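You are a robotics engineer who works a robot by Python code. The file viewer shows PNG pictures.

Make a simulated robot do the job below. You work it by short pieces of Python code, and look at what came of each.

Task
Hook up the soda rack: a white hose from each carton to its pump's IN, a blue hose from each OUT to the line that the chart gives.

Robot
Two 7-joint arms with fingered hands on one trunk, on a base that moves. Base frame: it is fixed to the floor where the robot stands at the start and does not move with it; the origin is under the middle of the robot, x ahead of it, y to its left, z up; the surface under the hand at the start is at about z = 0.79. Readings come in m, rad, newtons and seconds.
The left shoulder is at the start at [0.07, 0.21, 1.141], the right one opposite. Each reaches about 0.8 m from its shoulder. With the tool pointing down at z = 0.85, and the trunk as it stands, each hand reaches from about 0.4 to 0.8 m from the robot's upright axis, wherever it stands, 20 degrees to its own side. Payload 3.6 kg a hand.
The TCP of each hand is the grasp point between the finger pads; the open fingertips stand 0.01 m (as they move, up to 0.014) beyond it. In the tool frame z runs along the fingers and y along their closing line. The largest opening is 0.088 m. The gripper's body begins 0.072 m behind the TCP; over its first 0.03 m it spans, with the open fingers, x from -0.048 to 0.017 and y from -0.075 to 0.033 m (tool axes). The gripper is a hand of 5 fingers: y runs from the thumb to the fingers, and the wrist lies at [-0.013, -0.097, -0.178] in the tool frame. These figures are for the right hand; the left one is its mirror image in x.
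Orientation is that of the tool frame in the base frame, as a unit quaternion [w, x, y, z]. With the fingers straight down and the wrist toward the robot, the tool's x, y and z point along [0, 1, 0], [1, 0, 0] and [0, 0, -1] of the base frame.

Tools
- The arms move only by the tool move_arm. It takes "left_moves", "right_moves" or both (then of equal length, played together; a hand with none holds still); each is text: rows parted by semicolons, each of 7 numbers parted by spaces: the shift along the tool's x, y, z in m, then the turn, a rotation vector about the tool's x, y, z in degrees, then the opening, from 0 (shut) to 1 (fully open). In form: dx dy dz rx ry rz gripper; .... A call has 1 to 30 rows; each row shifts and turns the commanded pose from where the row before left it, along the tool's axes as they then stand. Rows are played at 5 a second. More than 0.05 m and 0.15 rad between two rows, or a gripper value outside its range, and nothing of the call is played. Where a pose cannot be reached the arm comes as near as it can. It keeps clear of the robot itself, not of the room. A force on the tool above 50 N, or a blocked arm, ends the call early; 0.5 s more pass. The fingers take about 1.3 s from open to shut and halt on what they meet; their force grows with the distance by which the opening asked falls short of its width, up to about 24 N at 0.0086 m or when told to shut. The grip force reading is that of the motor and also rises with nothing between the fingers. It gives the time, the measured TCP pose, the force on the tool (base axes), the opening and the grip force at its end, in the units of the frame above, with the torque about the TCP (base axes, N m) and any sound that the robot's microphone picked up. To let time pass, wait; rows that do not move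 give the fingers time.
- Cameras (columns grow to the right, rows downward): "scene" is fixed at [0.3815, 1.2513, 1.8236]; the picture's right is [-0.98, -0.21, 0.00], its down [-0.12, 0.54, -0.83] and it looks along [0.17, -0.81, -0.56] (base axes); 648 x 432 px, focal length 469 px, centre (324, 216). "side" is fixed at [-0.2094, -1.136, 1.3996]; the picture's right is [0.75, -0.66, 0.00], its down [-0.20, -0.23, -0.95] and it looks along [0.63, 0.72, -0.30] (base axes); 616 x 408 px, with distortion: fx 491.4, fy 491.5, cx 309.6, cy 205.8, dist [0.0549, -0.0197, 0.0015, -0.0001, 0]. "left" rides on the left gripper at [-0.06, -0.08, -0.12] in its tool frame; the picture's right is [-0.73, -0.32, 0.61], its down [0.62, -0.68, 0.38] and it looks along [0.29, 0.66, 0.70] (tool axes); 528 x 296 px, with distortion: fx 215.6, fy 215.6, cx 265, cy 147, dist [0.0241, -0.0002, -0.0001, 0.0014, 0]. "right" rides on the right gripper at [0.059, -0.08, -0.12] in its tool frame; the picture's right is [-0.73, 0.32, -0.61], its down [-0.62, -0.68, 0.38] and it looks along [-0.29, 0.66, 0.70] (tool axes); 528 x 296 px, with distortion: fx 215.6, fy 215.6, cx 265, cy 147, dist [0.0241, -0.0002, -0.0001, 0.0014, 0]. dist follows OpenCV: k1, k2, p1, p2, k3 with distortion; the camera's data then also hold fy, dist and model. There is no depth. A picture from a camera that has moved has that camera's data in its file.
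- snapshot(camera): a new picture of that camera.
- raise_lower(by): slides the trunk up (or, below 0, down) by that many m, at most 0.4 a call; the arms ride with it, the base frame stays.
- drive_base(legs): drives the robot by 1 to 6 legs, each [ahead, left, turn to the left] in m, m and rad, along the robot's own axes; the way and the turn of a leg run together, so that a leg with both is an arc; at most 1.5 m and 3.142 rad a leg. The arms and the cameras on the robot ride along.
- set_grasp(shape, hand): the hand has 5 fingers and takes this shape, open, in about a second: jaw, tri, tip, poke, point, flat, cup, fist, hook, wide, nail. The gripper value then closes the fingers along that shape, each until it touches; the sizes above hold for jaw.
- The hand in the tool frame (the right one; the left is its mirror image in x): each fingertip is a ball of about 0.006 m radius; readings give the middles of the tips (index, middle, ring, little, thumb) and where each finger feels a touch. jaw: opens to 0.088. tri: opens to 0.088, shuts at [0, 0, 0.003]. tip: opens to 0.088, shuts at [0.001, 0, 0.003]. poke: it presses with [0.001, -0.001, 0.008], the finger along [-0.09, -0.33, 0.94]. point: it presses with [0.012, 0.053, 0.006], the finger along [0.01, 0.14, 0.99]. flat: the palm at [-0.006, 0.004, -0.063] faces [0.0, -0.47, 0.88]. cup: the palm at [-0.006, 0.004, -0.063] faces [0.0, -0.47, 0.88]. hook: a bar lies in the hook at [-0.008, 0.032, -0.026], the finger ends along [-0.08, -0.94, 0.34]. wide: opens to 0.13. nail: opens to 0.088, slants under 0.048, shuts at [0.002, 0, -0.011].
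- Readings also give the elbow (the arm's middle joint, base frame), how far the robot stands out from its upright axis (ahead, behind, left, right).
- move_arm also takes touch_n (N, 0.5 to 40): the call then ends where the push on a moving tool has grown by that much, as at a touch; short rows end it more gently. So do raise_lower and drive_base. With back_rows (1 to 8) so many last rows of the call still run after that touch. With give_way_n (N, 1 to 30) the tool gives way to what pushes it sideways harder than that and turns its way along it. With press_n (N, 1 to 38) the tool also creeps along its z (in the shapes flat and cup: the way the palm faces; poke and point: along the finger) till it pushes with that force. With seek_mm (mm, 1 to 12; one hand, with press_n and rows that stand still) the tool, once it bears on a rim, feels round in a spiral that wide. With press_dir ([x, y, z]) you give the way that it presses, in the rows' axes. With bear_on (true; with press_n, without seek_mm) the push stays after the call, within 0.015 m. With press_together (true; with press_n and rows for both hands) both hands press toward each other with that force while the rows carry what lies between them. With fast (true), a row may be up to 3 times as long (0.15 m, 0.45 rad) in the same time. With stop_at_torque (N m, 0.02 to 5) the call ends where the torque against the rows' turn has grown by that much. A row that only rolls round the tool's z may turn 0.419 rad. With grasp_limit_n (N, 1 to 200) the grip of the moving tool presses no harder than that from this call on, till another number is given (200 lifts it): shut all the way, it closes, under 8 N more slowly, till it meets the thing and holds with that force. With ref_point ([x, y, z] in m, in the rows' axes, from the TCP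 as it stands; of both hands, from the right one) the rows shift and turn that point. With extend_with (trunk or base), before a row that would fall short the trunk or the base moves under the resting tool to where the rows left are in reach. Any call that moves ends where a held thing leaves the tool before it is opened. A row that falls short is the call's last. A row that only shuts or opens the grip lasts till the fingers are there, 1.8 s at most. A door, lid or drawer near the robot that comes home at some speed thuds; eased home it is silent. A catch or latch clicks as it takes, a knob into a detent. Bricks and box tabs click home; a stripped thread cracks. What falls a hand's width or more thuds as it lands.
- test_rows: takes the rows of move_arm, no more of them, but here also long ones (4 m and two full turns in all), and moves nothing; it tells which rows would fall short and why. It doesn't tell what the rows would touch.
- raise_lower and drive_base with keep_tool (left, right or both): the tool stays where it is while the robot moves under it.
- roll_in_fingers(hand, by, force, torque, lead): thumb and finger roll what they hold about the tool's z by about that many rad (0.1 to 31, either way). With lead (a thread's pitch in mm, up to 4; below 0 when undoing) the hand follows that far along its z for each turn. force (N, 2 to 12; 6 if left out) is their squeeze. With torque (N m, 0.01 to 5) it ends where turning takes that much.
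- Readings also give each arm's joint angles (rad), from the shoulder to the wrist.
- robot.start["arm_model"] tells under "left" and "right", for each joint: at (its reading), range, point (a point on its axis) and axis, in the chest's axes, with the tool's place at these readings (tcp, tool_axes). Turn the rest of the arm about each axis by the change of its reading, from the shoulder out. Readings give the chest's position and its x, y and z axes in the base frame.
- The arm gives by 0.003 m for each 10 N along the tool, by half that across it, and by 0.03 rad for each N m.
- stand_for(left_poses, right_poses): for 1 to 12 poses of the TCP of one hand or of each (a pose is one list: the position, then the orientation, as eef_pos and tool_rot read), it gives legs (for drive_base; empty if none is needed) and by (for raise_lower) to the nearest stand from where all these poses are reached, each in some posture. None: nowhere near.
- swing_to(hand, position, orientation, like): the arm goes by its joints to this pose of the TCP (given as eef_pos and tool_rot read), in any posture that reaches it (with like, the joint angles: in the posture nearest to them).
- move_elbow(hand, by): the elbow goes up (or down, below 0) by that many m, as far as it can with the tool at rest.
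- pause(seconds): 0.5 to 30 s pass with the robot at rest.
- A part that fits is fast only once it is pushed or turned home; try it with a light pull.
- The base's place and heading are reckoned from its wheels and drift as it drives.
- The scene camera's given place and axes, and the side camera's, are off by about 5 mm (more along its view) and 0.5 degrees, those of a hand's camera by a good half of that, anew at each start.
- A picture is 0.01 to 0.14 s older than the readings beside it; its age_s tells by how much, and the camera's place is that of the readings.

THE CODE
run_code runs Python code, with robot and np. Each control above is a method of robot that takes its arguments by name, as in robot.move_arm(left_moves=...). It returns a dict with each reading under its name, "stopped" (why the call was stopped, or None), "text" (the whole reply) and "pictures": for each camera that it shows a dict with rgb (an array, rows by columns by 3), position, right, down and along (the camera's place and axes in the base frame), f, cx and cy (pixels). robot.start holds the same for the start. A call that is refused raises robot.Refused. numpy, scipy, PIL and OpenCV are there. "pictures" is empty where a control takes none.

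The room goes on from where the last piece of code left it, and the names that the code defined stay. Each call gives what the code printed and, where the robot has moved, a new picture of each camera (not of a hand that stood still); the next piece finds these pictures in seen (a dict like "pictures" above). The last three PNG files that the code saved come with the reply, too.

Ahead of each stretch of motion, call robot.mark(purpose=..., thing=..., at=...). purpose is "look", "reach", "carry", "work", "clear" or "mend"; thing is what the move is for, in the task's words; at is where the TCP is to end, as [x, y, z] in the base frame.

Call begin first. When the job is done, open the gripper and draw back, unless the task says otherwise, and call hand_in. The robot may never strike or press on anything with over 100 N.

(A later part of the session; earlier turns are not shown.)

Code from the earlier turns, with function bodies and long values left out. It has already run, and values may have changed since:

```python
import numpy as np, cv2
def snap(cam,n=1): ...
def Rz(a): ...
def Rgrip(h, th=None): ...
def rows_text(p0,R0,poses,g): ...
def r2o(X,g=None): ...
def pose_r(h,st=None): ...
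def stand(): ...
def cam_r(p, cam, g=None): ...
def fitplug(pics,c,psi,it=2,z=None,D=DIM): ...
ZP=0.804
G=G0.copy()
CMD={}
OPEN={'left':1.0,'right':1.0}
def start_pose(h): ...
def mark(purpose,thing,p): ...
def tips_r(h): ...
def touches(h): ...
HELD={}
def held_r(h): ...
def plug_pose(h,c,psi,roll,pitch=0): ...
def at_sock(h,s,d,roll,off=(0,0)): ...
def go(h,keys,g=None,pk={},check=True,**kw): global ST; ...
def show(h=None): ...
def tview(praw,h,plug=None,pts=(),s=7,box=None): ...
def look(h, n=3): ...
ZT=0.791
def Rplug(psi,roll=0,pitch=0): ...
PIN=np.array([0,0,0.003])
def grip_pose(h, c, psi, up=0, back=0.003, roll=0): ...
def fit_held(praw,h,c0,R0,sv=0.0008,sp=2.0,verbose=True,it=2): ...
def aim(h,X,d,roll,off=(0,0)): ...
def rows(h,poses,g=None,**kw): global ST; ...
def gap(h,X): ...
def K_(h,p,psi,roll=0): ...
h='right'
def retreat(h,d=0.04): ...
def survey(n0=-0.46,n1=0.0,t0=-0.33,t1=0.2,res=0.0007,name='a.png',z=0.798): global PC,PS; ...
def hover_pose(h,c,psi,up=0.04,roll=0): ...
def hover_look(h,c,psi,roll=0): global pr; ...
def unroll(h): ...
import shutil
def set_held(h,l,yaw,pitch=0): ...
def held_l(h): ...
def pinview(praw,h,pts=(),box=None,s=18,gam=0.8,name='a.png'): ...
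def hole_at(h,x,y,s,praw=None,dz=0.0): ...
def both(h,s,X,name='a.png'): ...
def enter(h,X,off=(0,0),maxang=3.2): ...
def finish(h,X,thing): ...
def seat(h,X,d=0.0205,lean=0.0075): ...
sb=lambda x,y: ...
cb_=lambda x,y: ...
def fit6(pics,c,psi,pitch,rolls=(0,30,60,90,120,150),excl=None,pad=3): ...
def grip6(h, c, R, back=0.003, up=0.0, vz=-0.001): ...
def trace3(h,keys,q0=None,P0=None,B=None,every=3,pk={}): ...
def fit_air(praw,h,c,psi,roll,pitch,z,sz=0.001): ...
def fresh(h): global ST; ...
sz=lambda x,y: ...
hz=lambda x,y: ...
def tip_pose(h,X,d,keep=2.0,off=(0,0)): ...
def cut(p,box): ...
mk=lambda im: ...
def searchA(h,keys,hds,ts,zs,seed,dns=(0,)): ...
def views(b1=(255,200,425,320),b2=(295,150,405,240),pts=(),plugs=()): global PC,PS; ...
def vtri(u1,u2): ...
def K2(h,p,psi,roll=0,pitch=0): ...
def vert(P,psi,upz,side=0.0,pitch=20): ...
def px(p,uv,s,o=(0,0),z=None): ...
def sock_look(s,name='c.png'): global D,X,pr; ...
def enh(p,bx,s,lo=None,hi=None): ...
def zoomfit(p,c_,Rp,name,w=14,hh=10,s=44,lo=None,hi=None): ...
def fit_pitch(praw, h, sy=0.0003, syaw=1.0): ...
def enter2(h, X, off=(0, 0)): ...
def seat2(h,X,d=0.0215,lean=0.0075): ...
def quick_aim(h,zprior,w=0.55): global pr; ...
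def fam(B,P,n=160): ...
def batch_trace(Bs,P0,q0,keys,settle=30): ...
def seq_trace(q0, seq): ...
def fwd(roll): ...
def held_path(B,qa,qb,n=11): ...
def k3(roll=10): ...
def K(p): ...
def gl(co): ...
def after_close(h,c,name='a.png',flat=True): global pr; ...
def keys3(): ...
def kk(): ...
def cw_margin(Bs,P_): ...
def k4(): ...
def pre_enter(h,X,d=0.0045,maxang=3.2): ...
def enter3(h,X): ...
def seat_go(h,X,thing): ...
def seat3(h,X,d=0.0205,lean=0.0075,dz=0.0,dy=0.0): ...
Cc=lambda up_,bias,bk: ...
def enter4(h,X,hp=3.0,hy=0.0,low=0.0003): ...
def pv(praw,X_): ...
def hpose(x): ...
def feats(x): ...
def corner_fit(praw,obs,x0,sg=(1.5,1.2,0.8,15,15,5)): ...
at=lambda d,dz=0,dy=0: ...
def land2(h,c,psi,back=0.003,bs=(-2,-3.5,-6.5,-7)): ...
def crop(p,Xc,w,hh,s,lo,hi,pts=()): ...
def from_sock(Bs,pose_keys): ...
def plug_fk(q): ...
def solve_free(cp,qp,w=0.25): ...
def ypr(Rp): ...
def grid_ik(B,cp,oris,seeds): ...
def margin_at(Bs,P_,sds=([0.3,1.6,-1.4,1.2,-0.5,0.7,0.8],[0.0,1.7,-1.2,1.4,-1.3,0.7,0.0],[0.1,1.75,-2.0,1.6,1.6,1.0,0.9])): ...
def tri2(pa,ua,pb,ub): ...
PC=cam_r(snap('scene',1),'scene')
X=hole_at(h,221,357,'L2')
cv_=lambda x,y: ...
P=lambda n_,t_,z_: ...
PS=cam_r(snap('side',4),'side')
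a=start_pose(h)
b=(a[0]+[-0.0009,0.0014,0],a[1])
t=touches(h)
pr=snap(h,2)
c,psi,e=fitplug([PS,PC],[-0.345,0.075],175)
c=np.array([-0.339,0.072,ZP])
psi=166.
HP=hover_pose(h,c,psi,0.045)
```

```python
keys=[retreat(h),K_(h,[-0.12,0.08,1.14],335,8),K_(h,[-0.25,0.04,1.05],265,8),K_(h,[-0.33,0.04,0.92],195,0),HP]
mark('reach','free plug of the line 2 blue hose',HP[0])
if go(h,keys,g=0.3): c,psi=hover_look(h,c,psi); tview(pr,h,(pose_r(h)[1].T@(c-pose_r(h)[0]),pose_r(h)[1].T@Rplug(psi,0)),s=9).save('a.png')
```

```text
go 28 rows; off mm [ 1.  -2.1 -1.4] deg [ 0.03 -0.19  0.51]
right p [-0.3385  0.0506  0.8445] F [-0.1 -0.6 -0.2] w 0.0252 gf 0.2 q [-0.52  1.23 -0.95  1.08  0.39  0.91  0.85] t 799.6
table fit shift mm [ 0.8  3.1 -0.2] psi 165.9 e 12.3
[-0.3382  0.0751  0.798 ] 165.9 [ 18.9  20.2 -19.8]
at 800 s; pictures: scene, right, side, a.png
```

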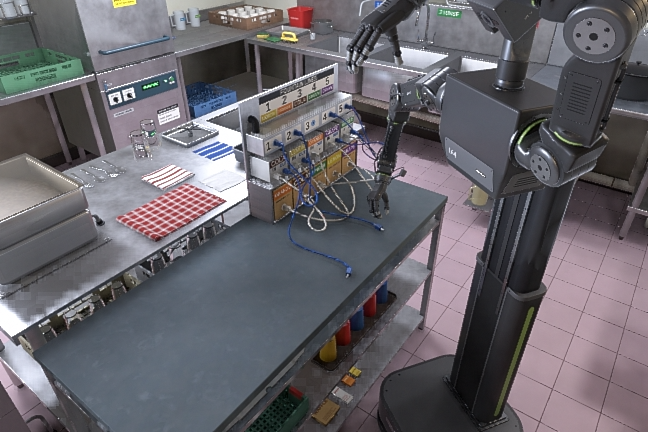

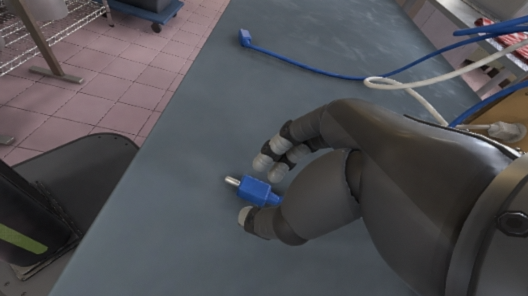

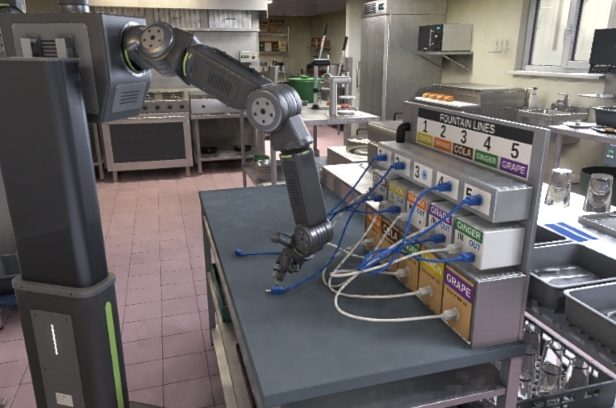

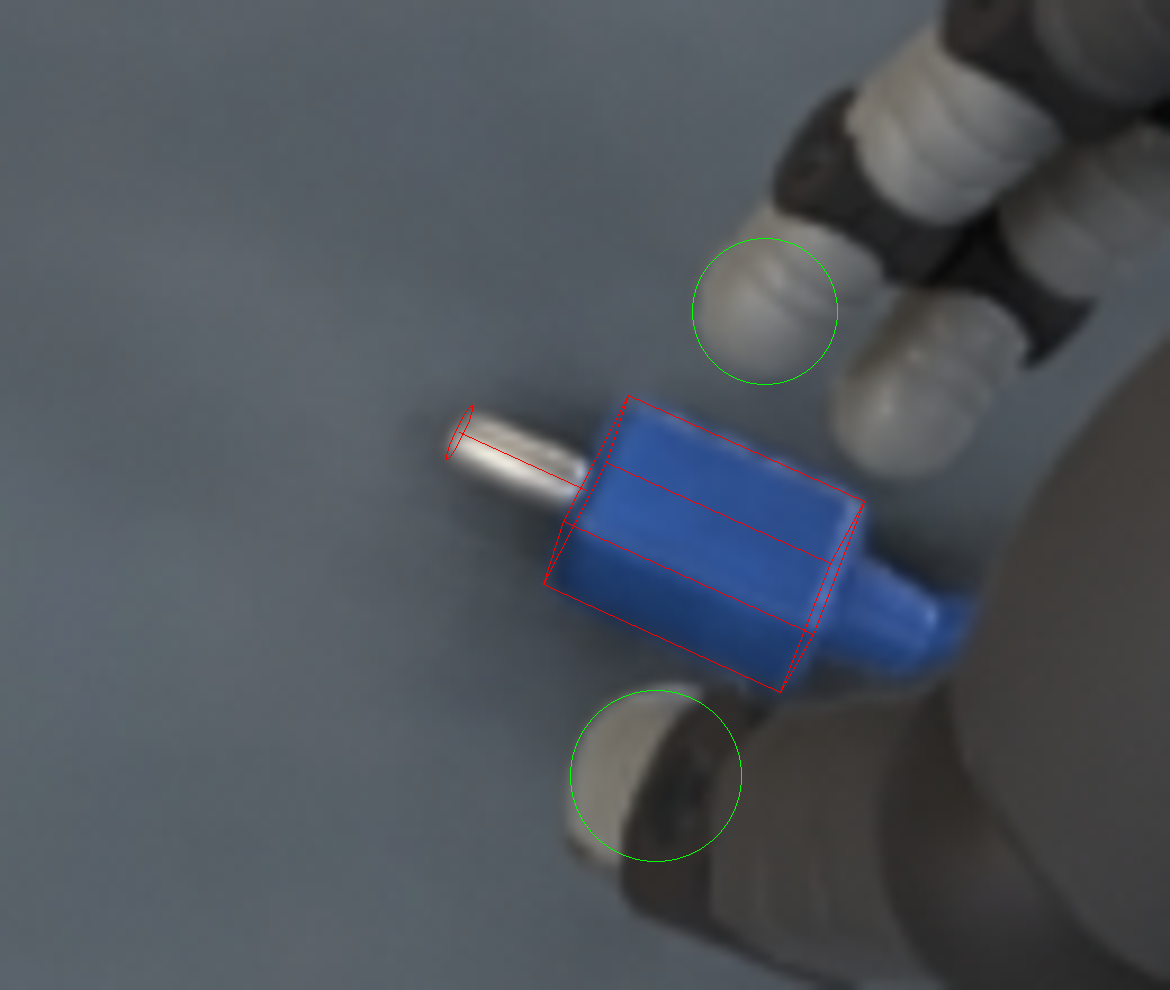

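```python
mark('reach','free plug of the line 2 blue hose',grip_pose(h,c,psi)[0])
ok=land2(h,c,psi,back=0.0032,bs=(0,0.5,0.5,0.5)); c0,psi0=c.copy(),psi
c,psi=hover_look(h,c,psi); pt,R=pose_r(h); l=Rgrip(h)@(R.T@(c-pt)-PIN); print(ok,'plug in grip axes',l.round(4)); shutil.copy('a.png','b.png')
if ok and 0.0022<l[0]<0.0040 and abs(psi-psi0)<4:
    ST=robot.move_arm(right_moves='0 0 0 0 0 0 0;0 0 0 0 0 0 0',grasp_limit_n=20); OPEN[h]=0.0; show(h)
    pr=snap(h,3); print((tips_r(h)[[0,1,4],2]-ZT).round(4)); print(np.array(ST[h+'_fingertips'])[[0,1,4]]*1000)
    N=Rgrip(h).T; fit_held(pr,h,PIN+N@np.array([0.003,0.0003,-0.0012]),N,sv=0.00005,sp=0.1); unroll(h); tview(pr,h,HELD[h],s=9).save('a.png')
```

```text
right p [-0.3321  0.0731  0.8045] F [-0.7  0.9  3.4] w 0.0251 gf 0.1 q [-0.34  1.07 -1.    0.86  0.24  0.93  0.96] t 803.2
   tips [[7.4, 18.9, 3.6], [0.4, -19.8, 3.2]] touch [[-11.4, 18.0, 9.7]]
  EXTRA: ["stopped in row 15 (right hand): the force on the tool changed by as much as was asked; the commanded pose now lies on the row's line, as far along as the tool got"]
   tips z [0.0134 0.0078 0.0107]
table fit shift mm [ 1.  -0.9  0. ] psi 166.0 e 13.9
[-0.3372  0.0743  0.798 ] 166.0 [ 18.9  19.2 -19.8]
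True plug in grip axes [ 0.0042  0.0011 -0.0032]
at 803 s; pictures: scene, right, side, a.png, b.png
```

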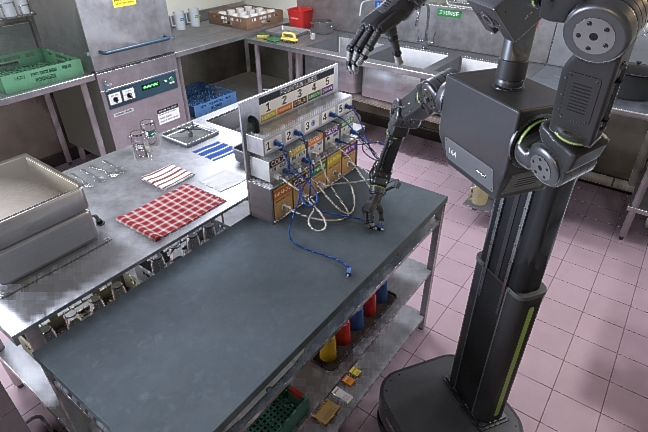

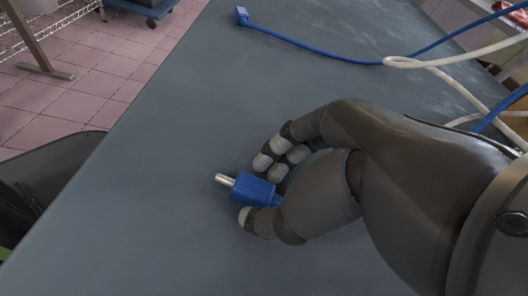

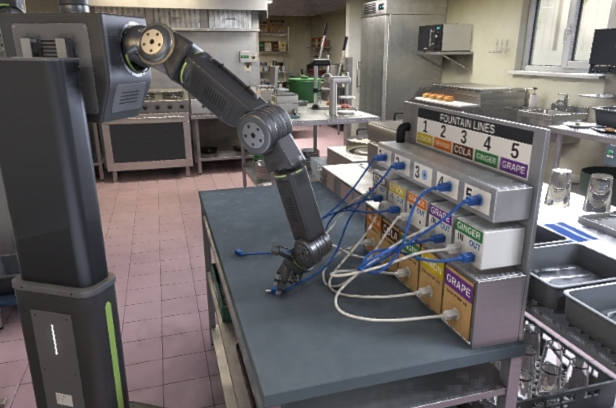

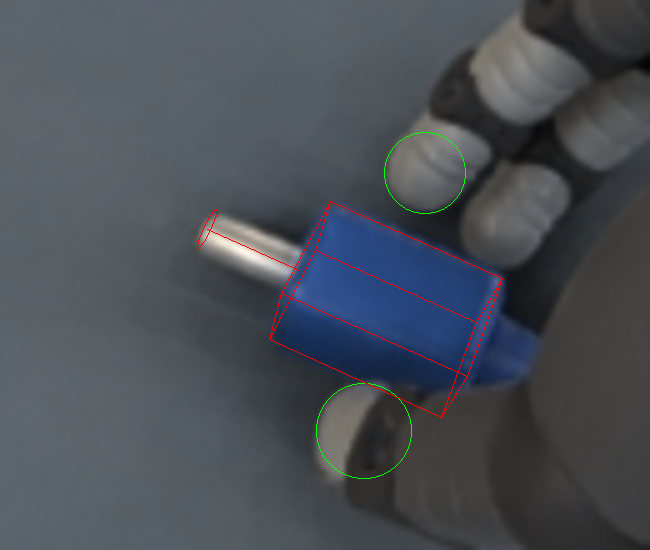

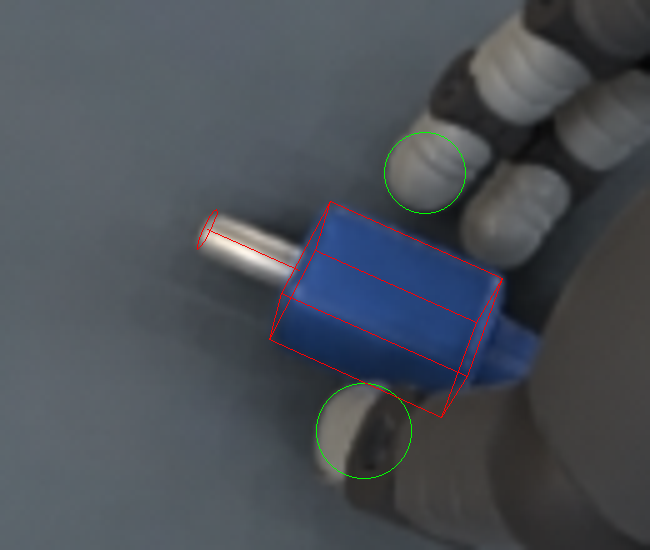

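```python
a=start_pose(h); d=Rz(np.radians(psi))@np.array([0.0009,0.0,0.0]); b=(a[0]+d,a[1])
p0,R0=a; txt=rows_text(p0,R0,[b],0.3)+';0 0 0 0 0 0 0;0 0 0 0 0 0 0'
ST=robot.move_arm(right_moves=txt,grasp_limit_n=20); OPEN[h]=0.0; CMD[h]=(r2o(b[0]),Rz(G[2])@b[1]); show(h)
pr=snap(h,3); print((tips_r(h)[[0,1,4],2]-ZT).round(4)); print(np.array(ST[h+'_fingertips'])[[0,1,4]]*1000)
N=Rgrip(h).T; fit_held(pr,h,PIN+N@np.array([0.003,0.0003,-0.0016]),N,sv=0.00005,sp=0.1); unroll(h); tview(pr,h,HELD[h],s=9).save('a.png')
PS=cam_r(snap('side',3),'side'); zoomfit(PS,*held_r(h),'b.png',w=18,hh=12,s=40,lo=0,hi=160)
```

```text
right p [-0.3342  0.0734  0.8025] F [ 0.4 -0.5  1.6] w 0.011 gf 14.1 q [-0.35  1.07 -1.    0.86  0.25  0.92  0.96] t 805.1
   tips [[5.8, 11.1, 2.7], [-0.6, -11.9, 2.9]] touch [[7.3, 8.9, 2.8], [-8.3, 8.9, 3.9], [0.5, -8.8, 3.1]]
[0.0115 0.0053 0.0086]
[[  5.8  11.1   2.7]
 [ -7.4  13.3   3.5]
 [ -0.6 -11.9   2.9]]
held: centre [ 2.3 -0.3 -1.6] tip [29.8 -0.1 -1.6] roll/pitch/yaw [-12.6   0.1   0.4] change [ -0.7  -0.6   0.  -12.6   0.1   0.4] e 15.8
at 805 s; pictures: scene, right, side, a.png, b.png
```

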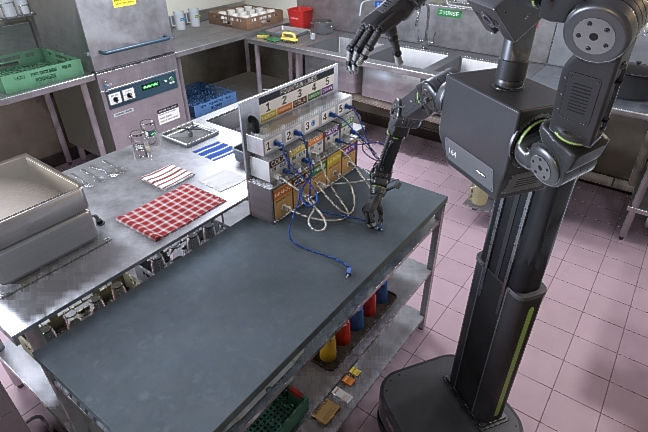

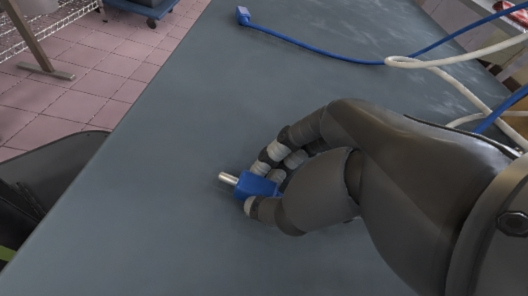

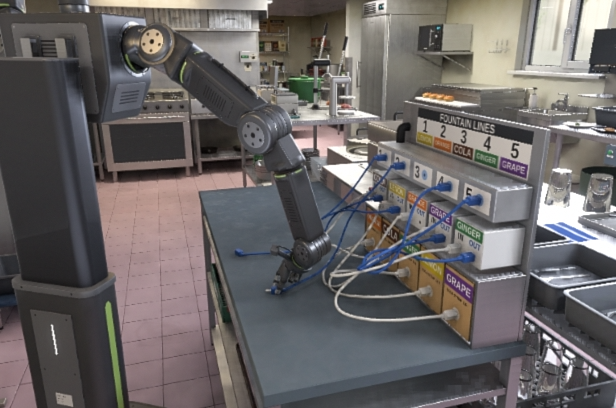

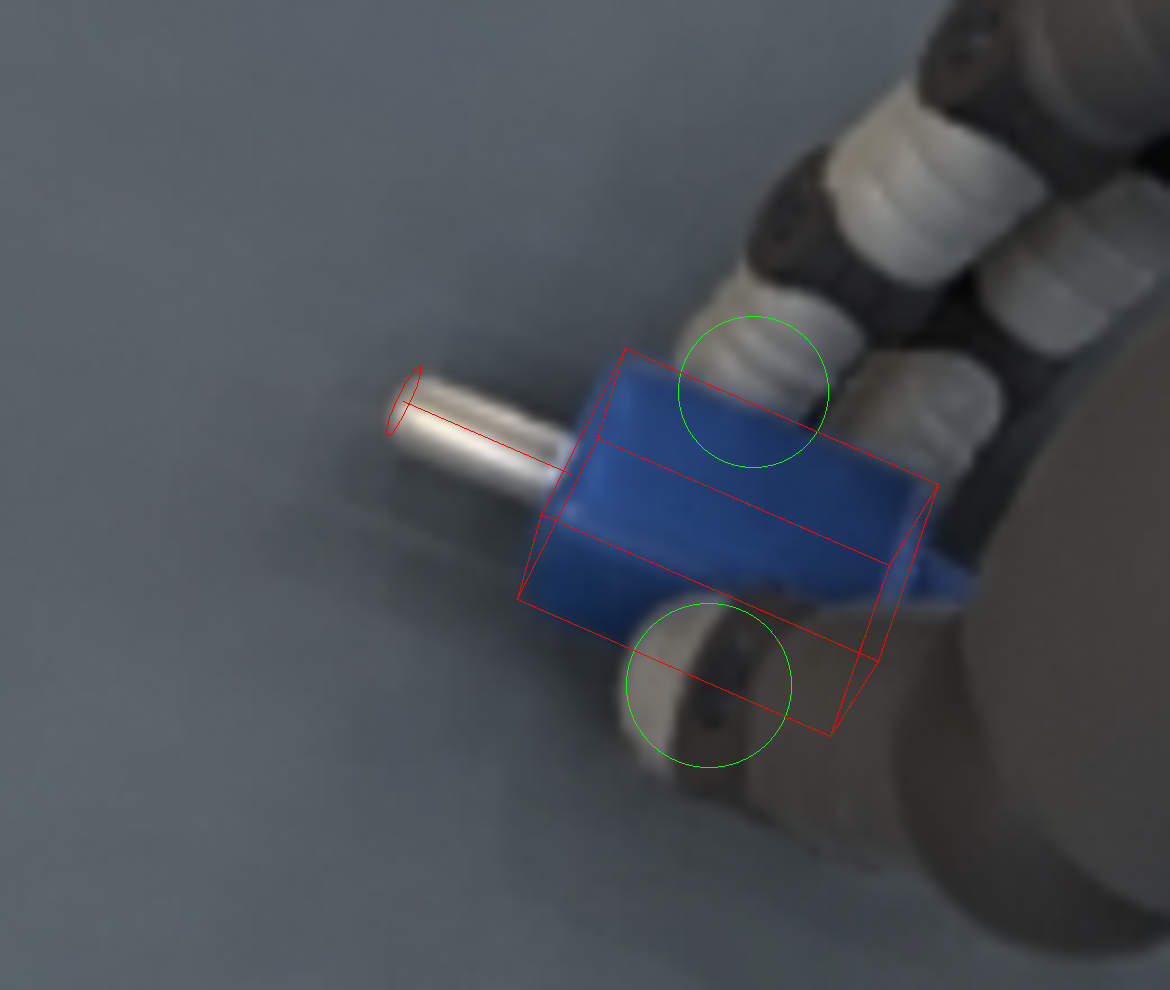

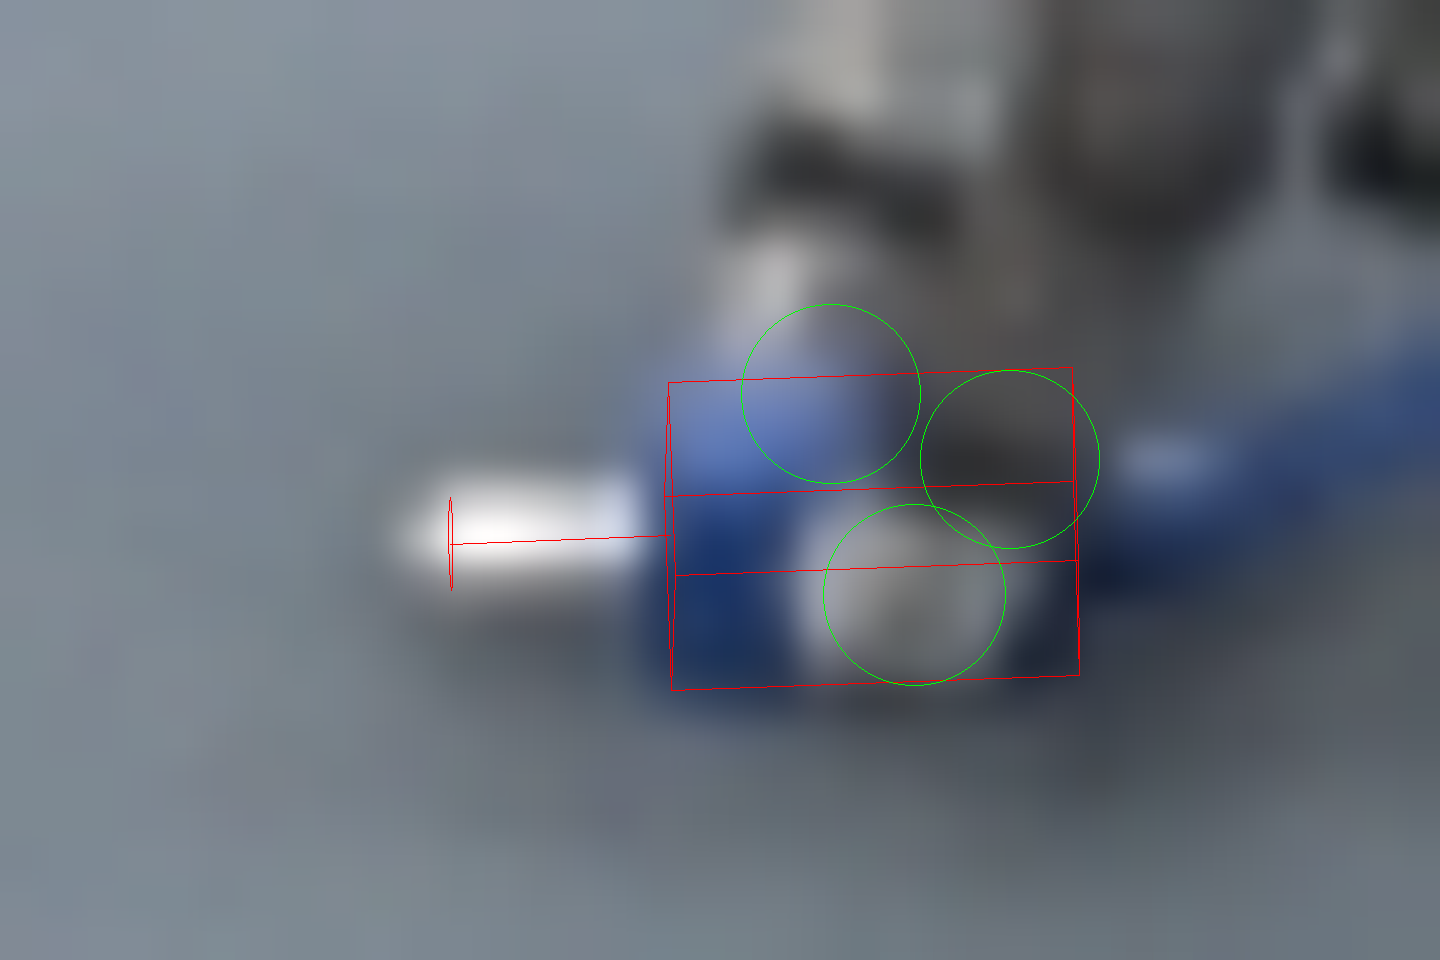

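```python
set_held(h,[2.6,-0.1,-1.3],0.4,0); cc,Rp=held_r(h)
k2=[plug_pose(h,cc+[0.008,0,0.04],psi+2,0),plug_pose(h,[-0.305,0.04,0.92],205,4),plug_pose(h,[-0.235,-0.005,1.01],275,8),plug_pose(h,[-0.125,-0.022,1.02],342,8),at_sock(h,'O3',0.026,8)]
q=trace3(h,k2,every=0); mark('carry','line 2 blue hose to the ORANGE pump OUT',k2[-1][0])
if go(h,k2): sock_look('O3')
```

```text
min margin 0.26 min |q6| 0.73 27 rows
go 27 rows; off mm [-2.1 -1.7 -1.7] deg [-0.24  0.22  0.16]
right p [-0.0323 -0.0273  0.9858] F [ 0.1 -0.2 -0.4] w 0.0109 gf 13.9 q [-0.33  1.62 -0.8   1.23 -1.99  0.68 -0.21] t 811.1
   tips [[6.2, 10.4, 3.7], [-0.2, -12.1, 2.5]] touch [[5.2, 8.2, 3.2], [-5.6, 9.4, 3.7], [-1.5, -7.7, 1.7]]
{'O3': ([2.2, 3.8], 0.5)}
socket - model mm [1.1 0.7 0. ] res [ 0. -0.]
body front - socket mm [-27.8  -1.7  -1.2] axis [ 1.     0.001 -0.003]
at 811 s; pictures: scene, right, side, c.png
```

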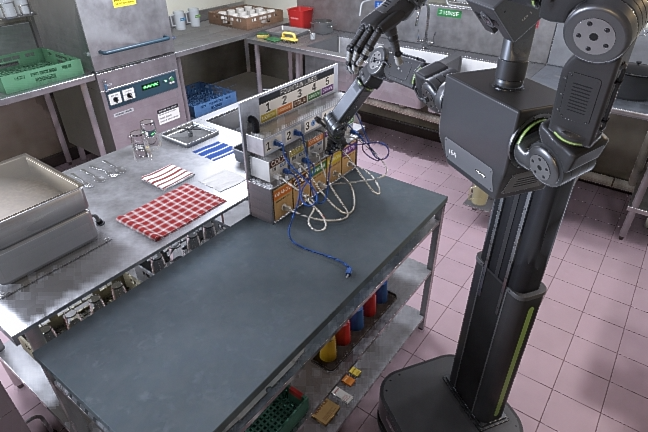

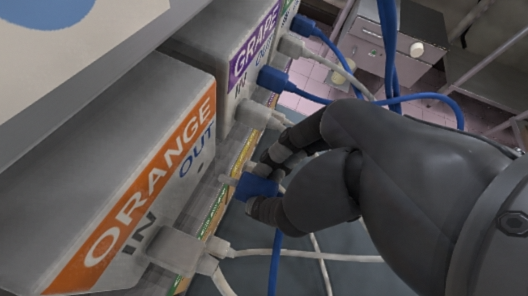

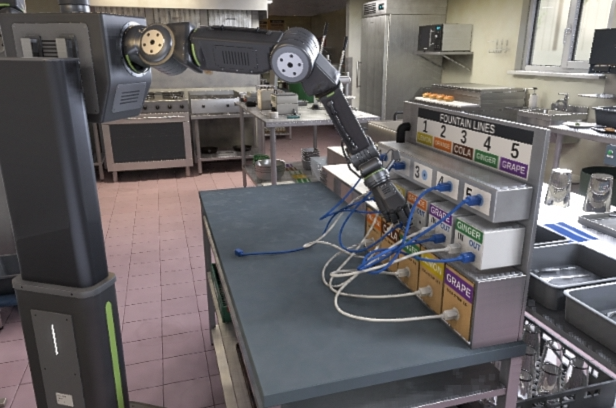

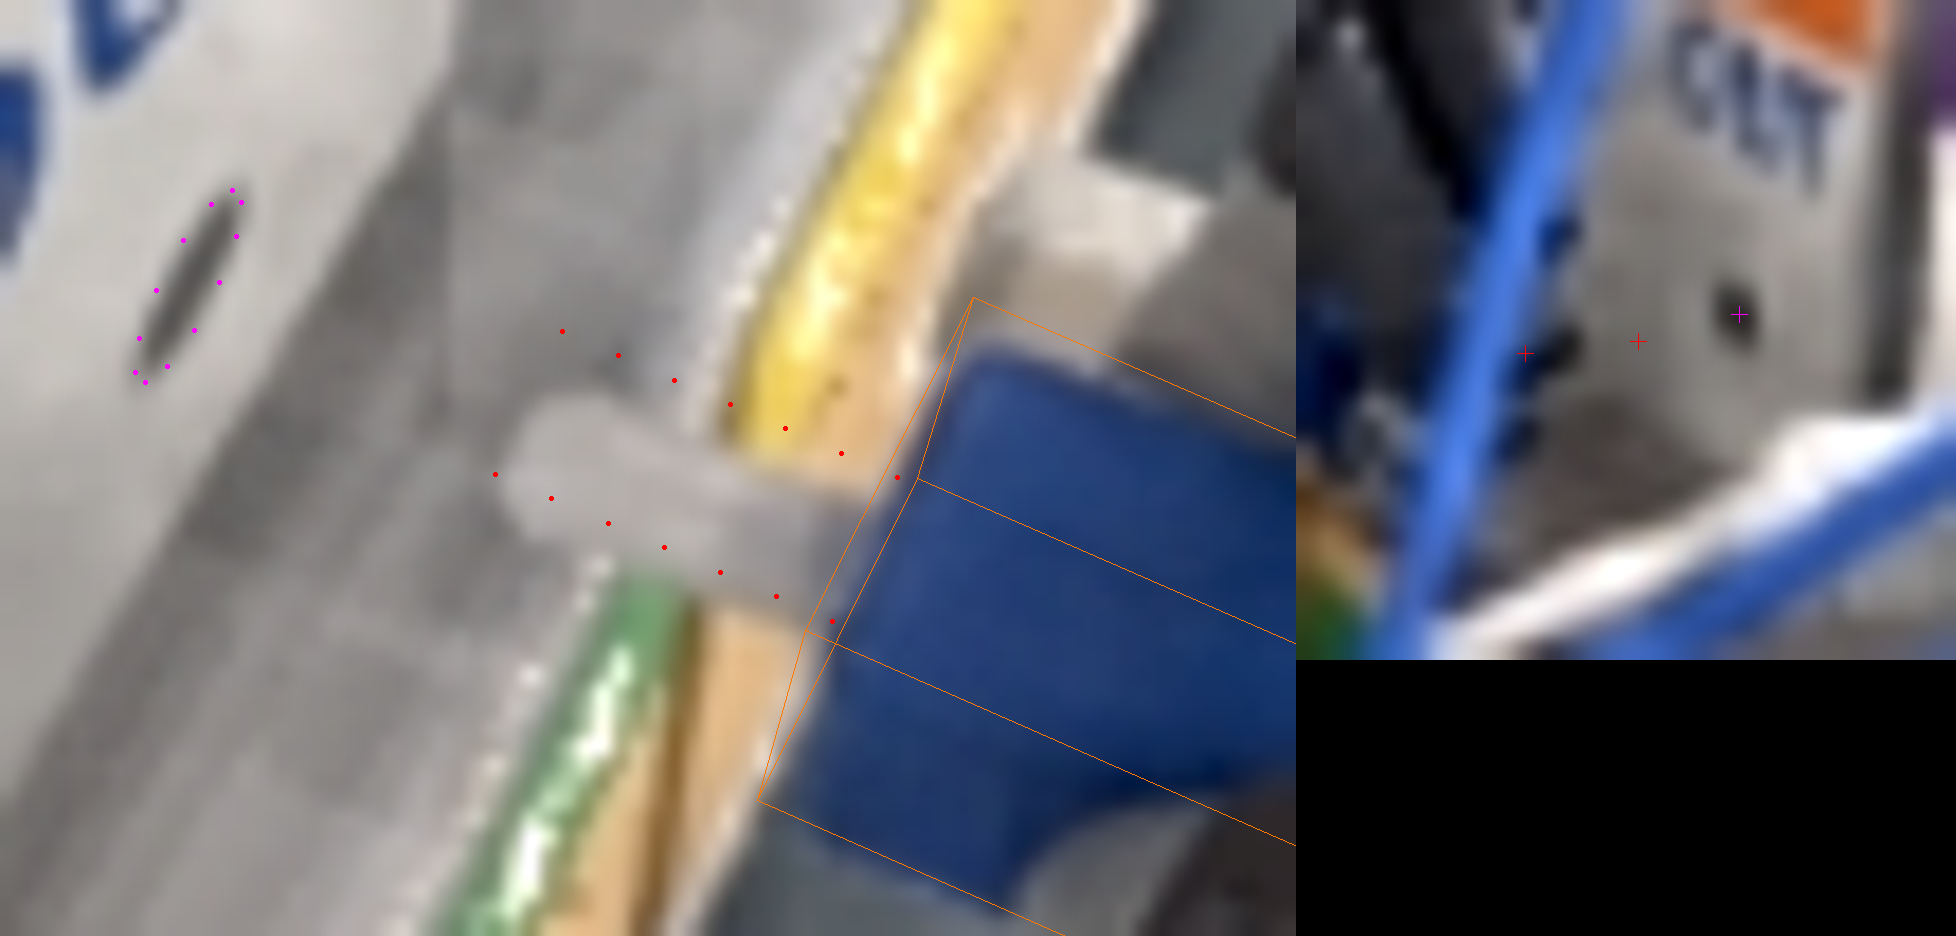

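```python
print(np.array(ST[h+'_fingertips'])[[0,1,4]]*1000)
set_held(h,[2.0,0.2,-3.4],1.8,-1)
pinview(pr,h,[X],box=(195,152,280,215),s=16); gap(h,X)
PS=cam_r(snap('side',6),'side'); PC=cam_r(snap('scene',6),'scene'); zoomfit(PS,*held_r(h),'b.png',w=16,hh=10,s=44,lo=0,hi=130); zoomfit(PC,*held_r(h),'c.png',w=14,hh=10,s=44,lo=0,hi=170)
```

```text
[[  6.2  10.4   3.7]
 [ -5.9  12.9   3.5]
 [ -0.2 -12.1   2.5]]
body front - socket mm [-28.4  -0.9  -3. ] axis [1.    0.023 0.017]
at 811 s; pictures: a.png, b.png, c.png
```

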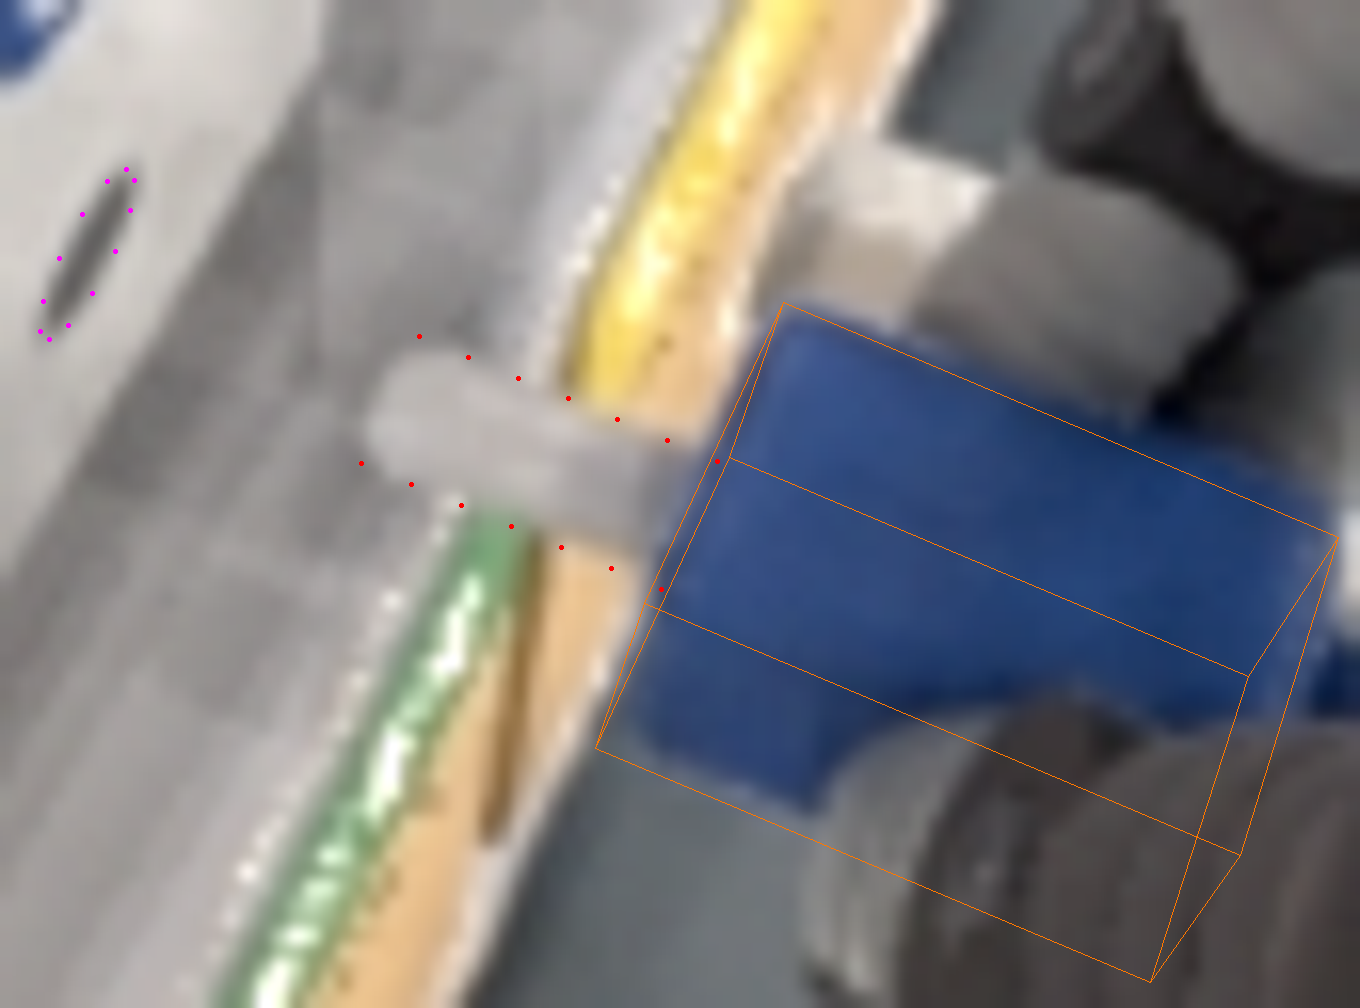

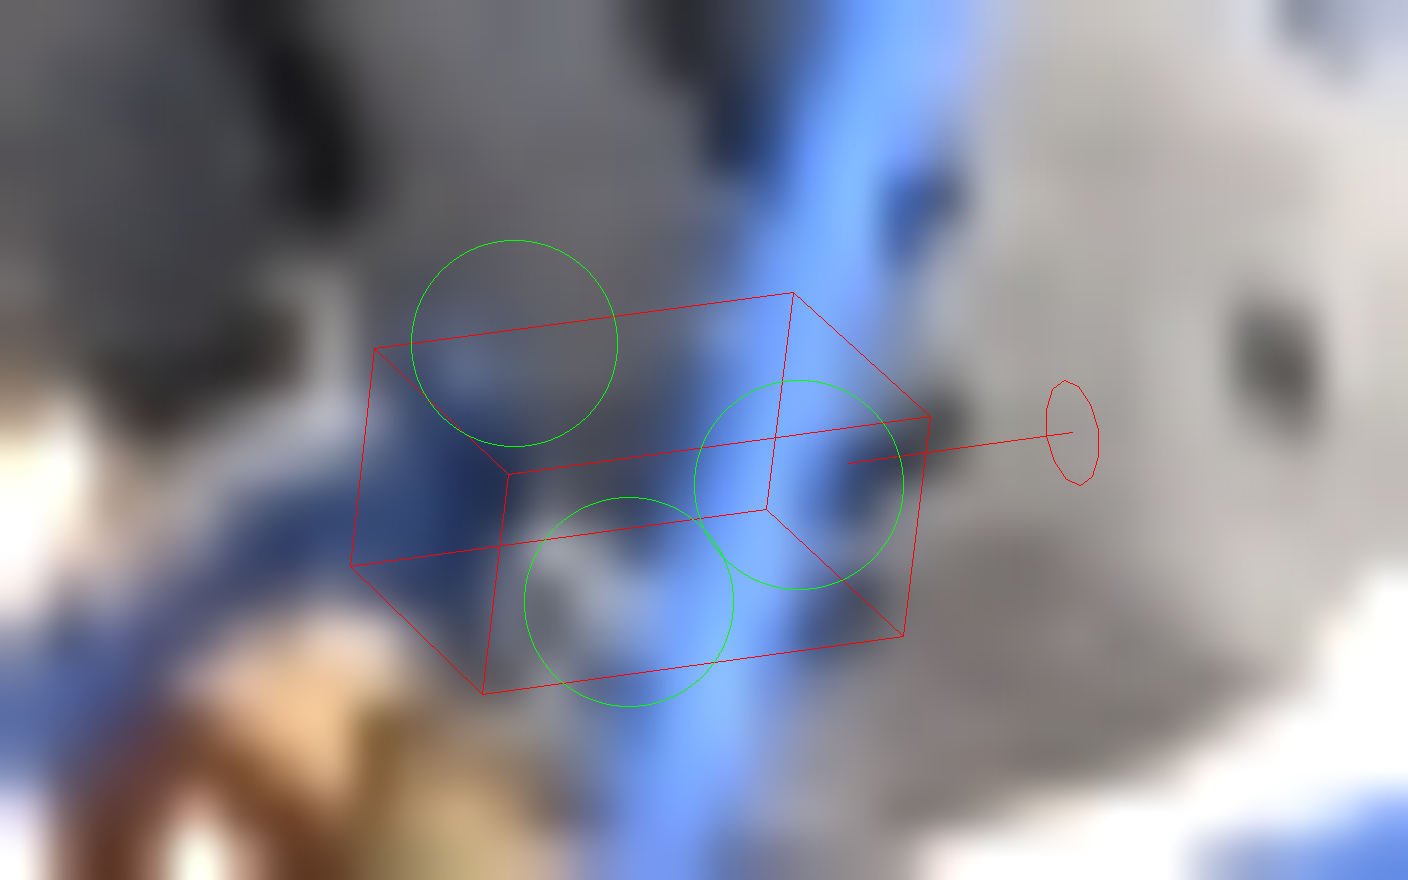

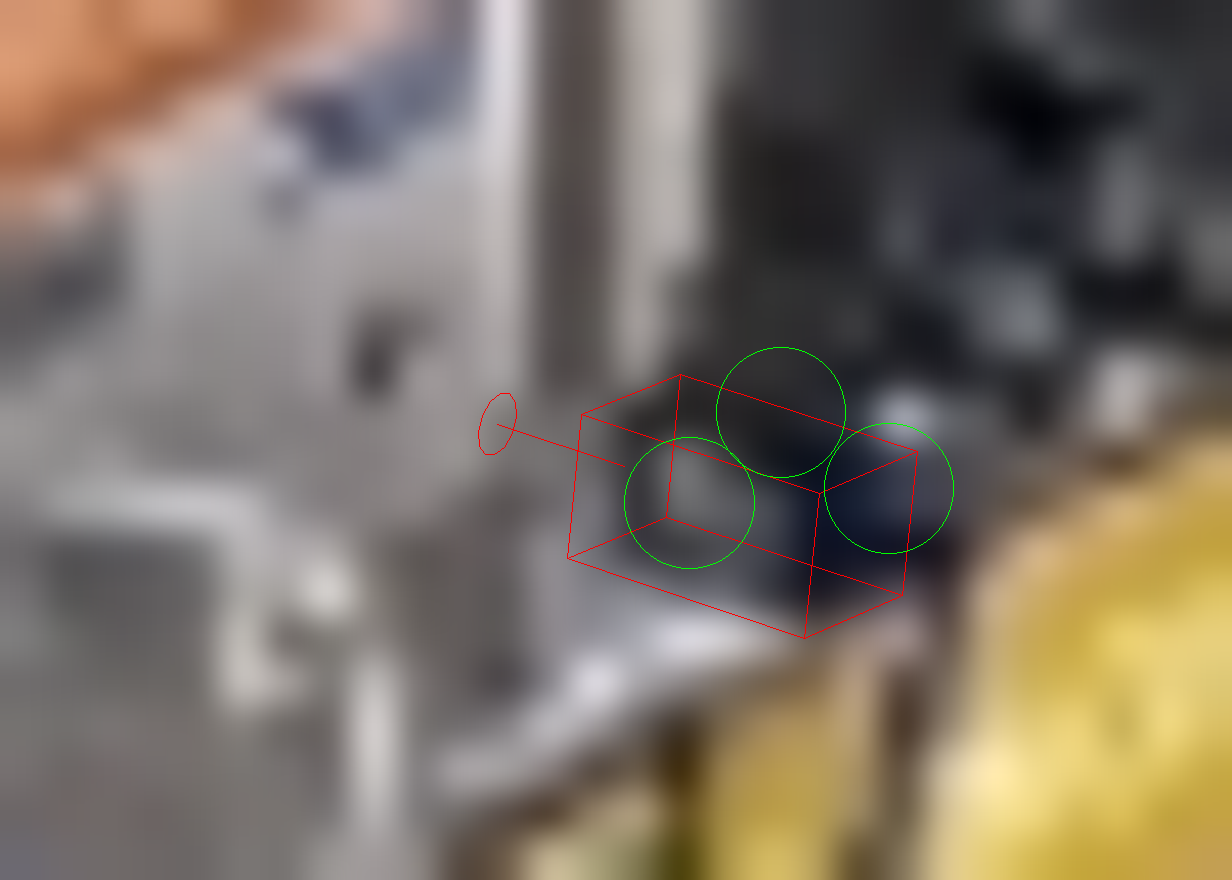

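```python
set_held(h,[2.3,0.2,-3.2],2.8,-1)
mark('work','line 2 blue hose into the ORANGE pump OUT',aim(h,X,0,8)[0])
pre_enter(h,X,0.0045,maxang=3.5); pr=look(h,3); gap(h,X); cc,Rp=held_r(h); print('tip-X',((cc+Rp[:,0]*0.02755-X)*1000).round(1))
pinview(pr,h,[X],box=(195,152,280,215),s=16)
PS=cam_r(snap('side',4),'side'); zoomfit(PS,*held_r(h),'b.png',w=16,hh=10,s=44,lo=20,hi=130)
```

```text
right p [-0.0219 -0.0259  0.9863] F [-0.9  0.1  0.7] w 0.0112 gf 14.1 q [-0.3   1.6  -0.78  1.17 -1.97  0.71 -0.28] t 812.1
   tips [[7.2, 12.1, 3.1], [-0.2, -12.1, 2.5]] touch [[7.1, 8.1, 2.6], [-8.1, 8.7, 3.0], [-1.1, -7.3, 3.2]]
off [-0.3  0.7 -2.6]
body front - socket mm [-18.9  -0.6  -1.7] axis [0.999 0.038 0.02 ]
tip-X [-4.6 -0.  -1.5]
at 812 s; pictures: scene, right, side, a.png, b.png
```

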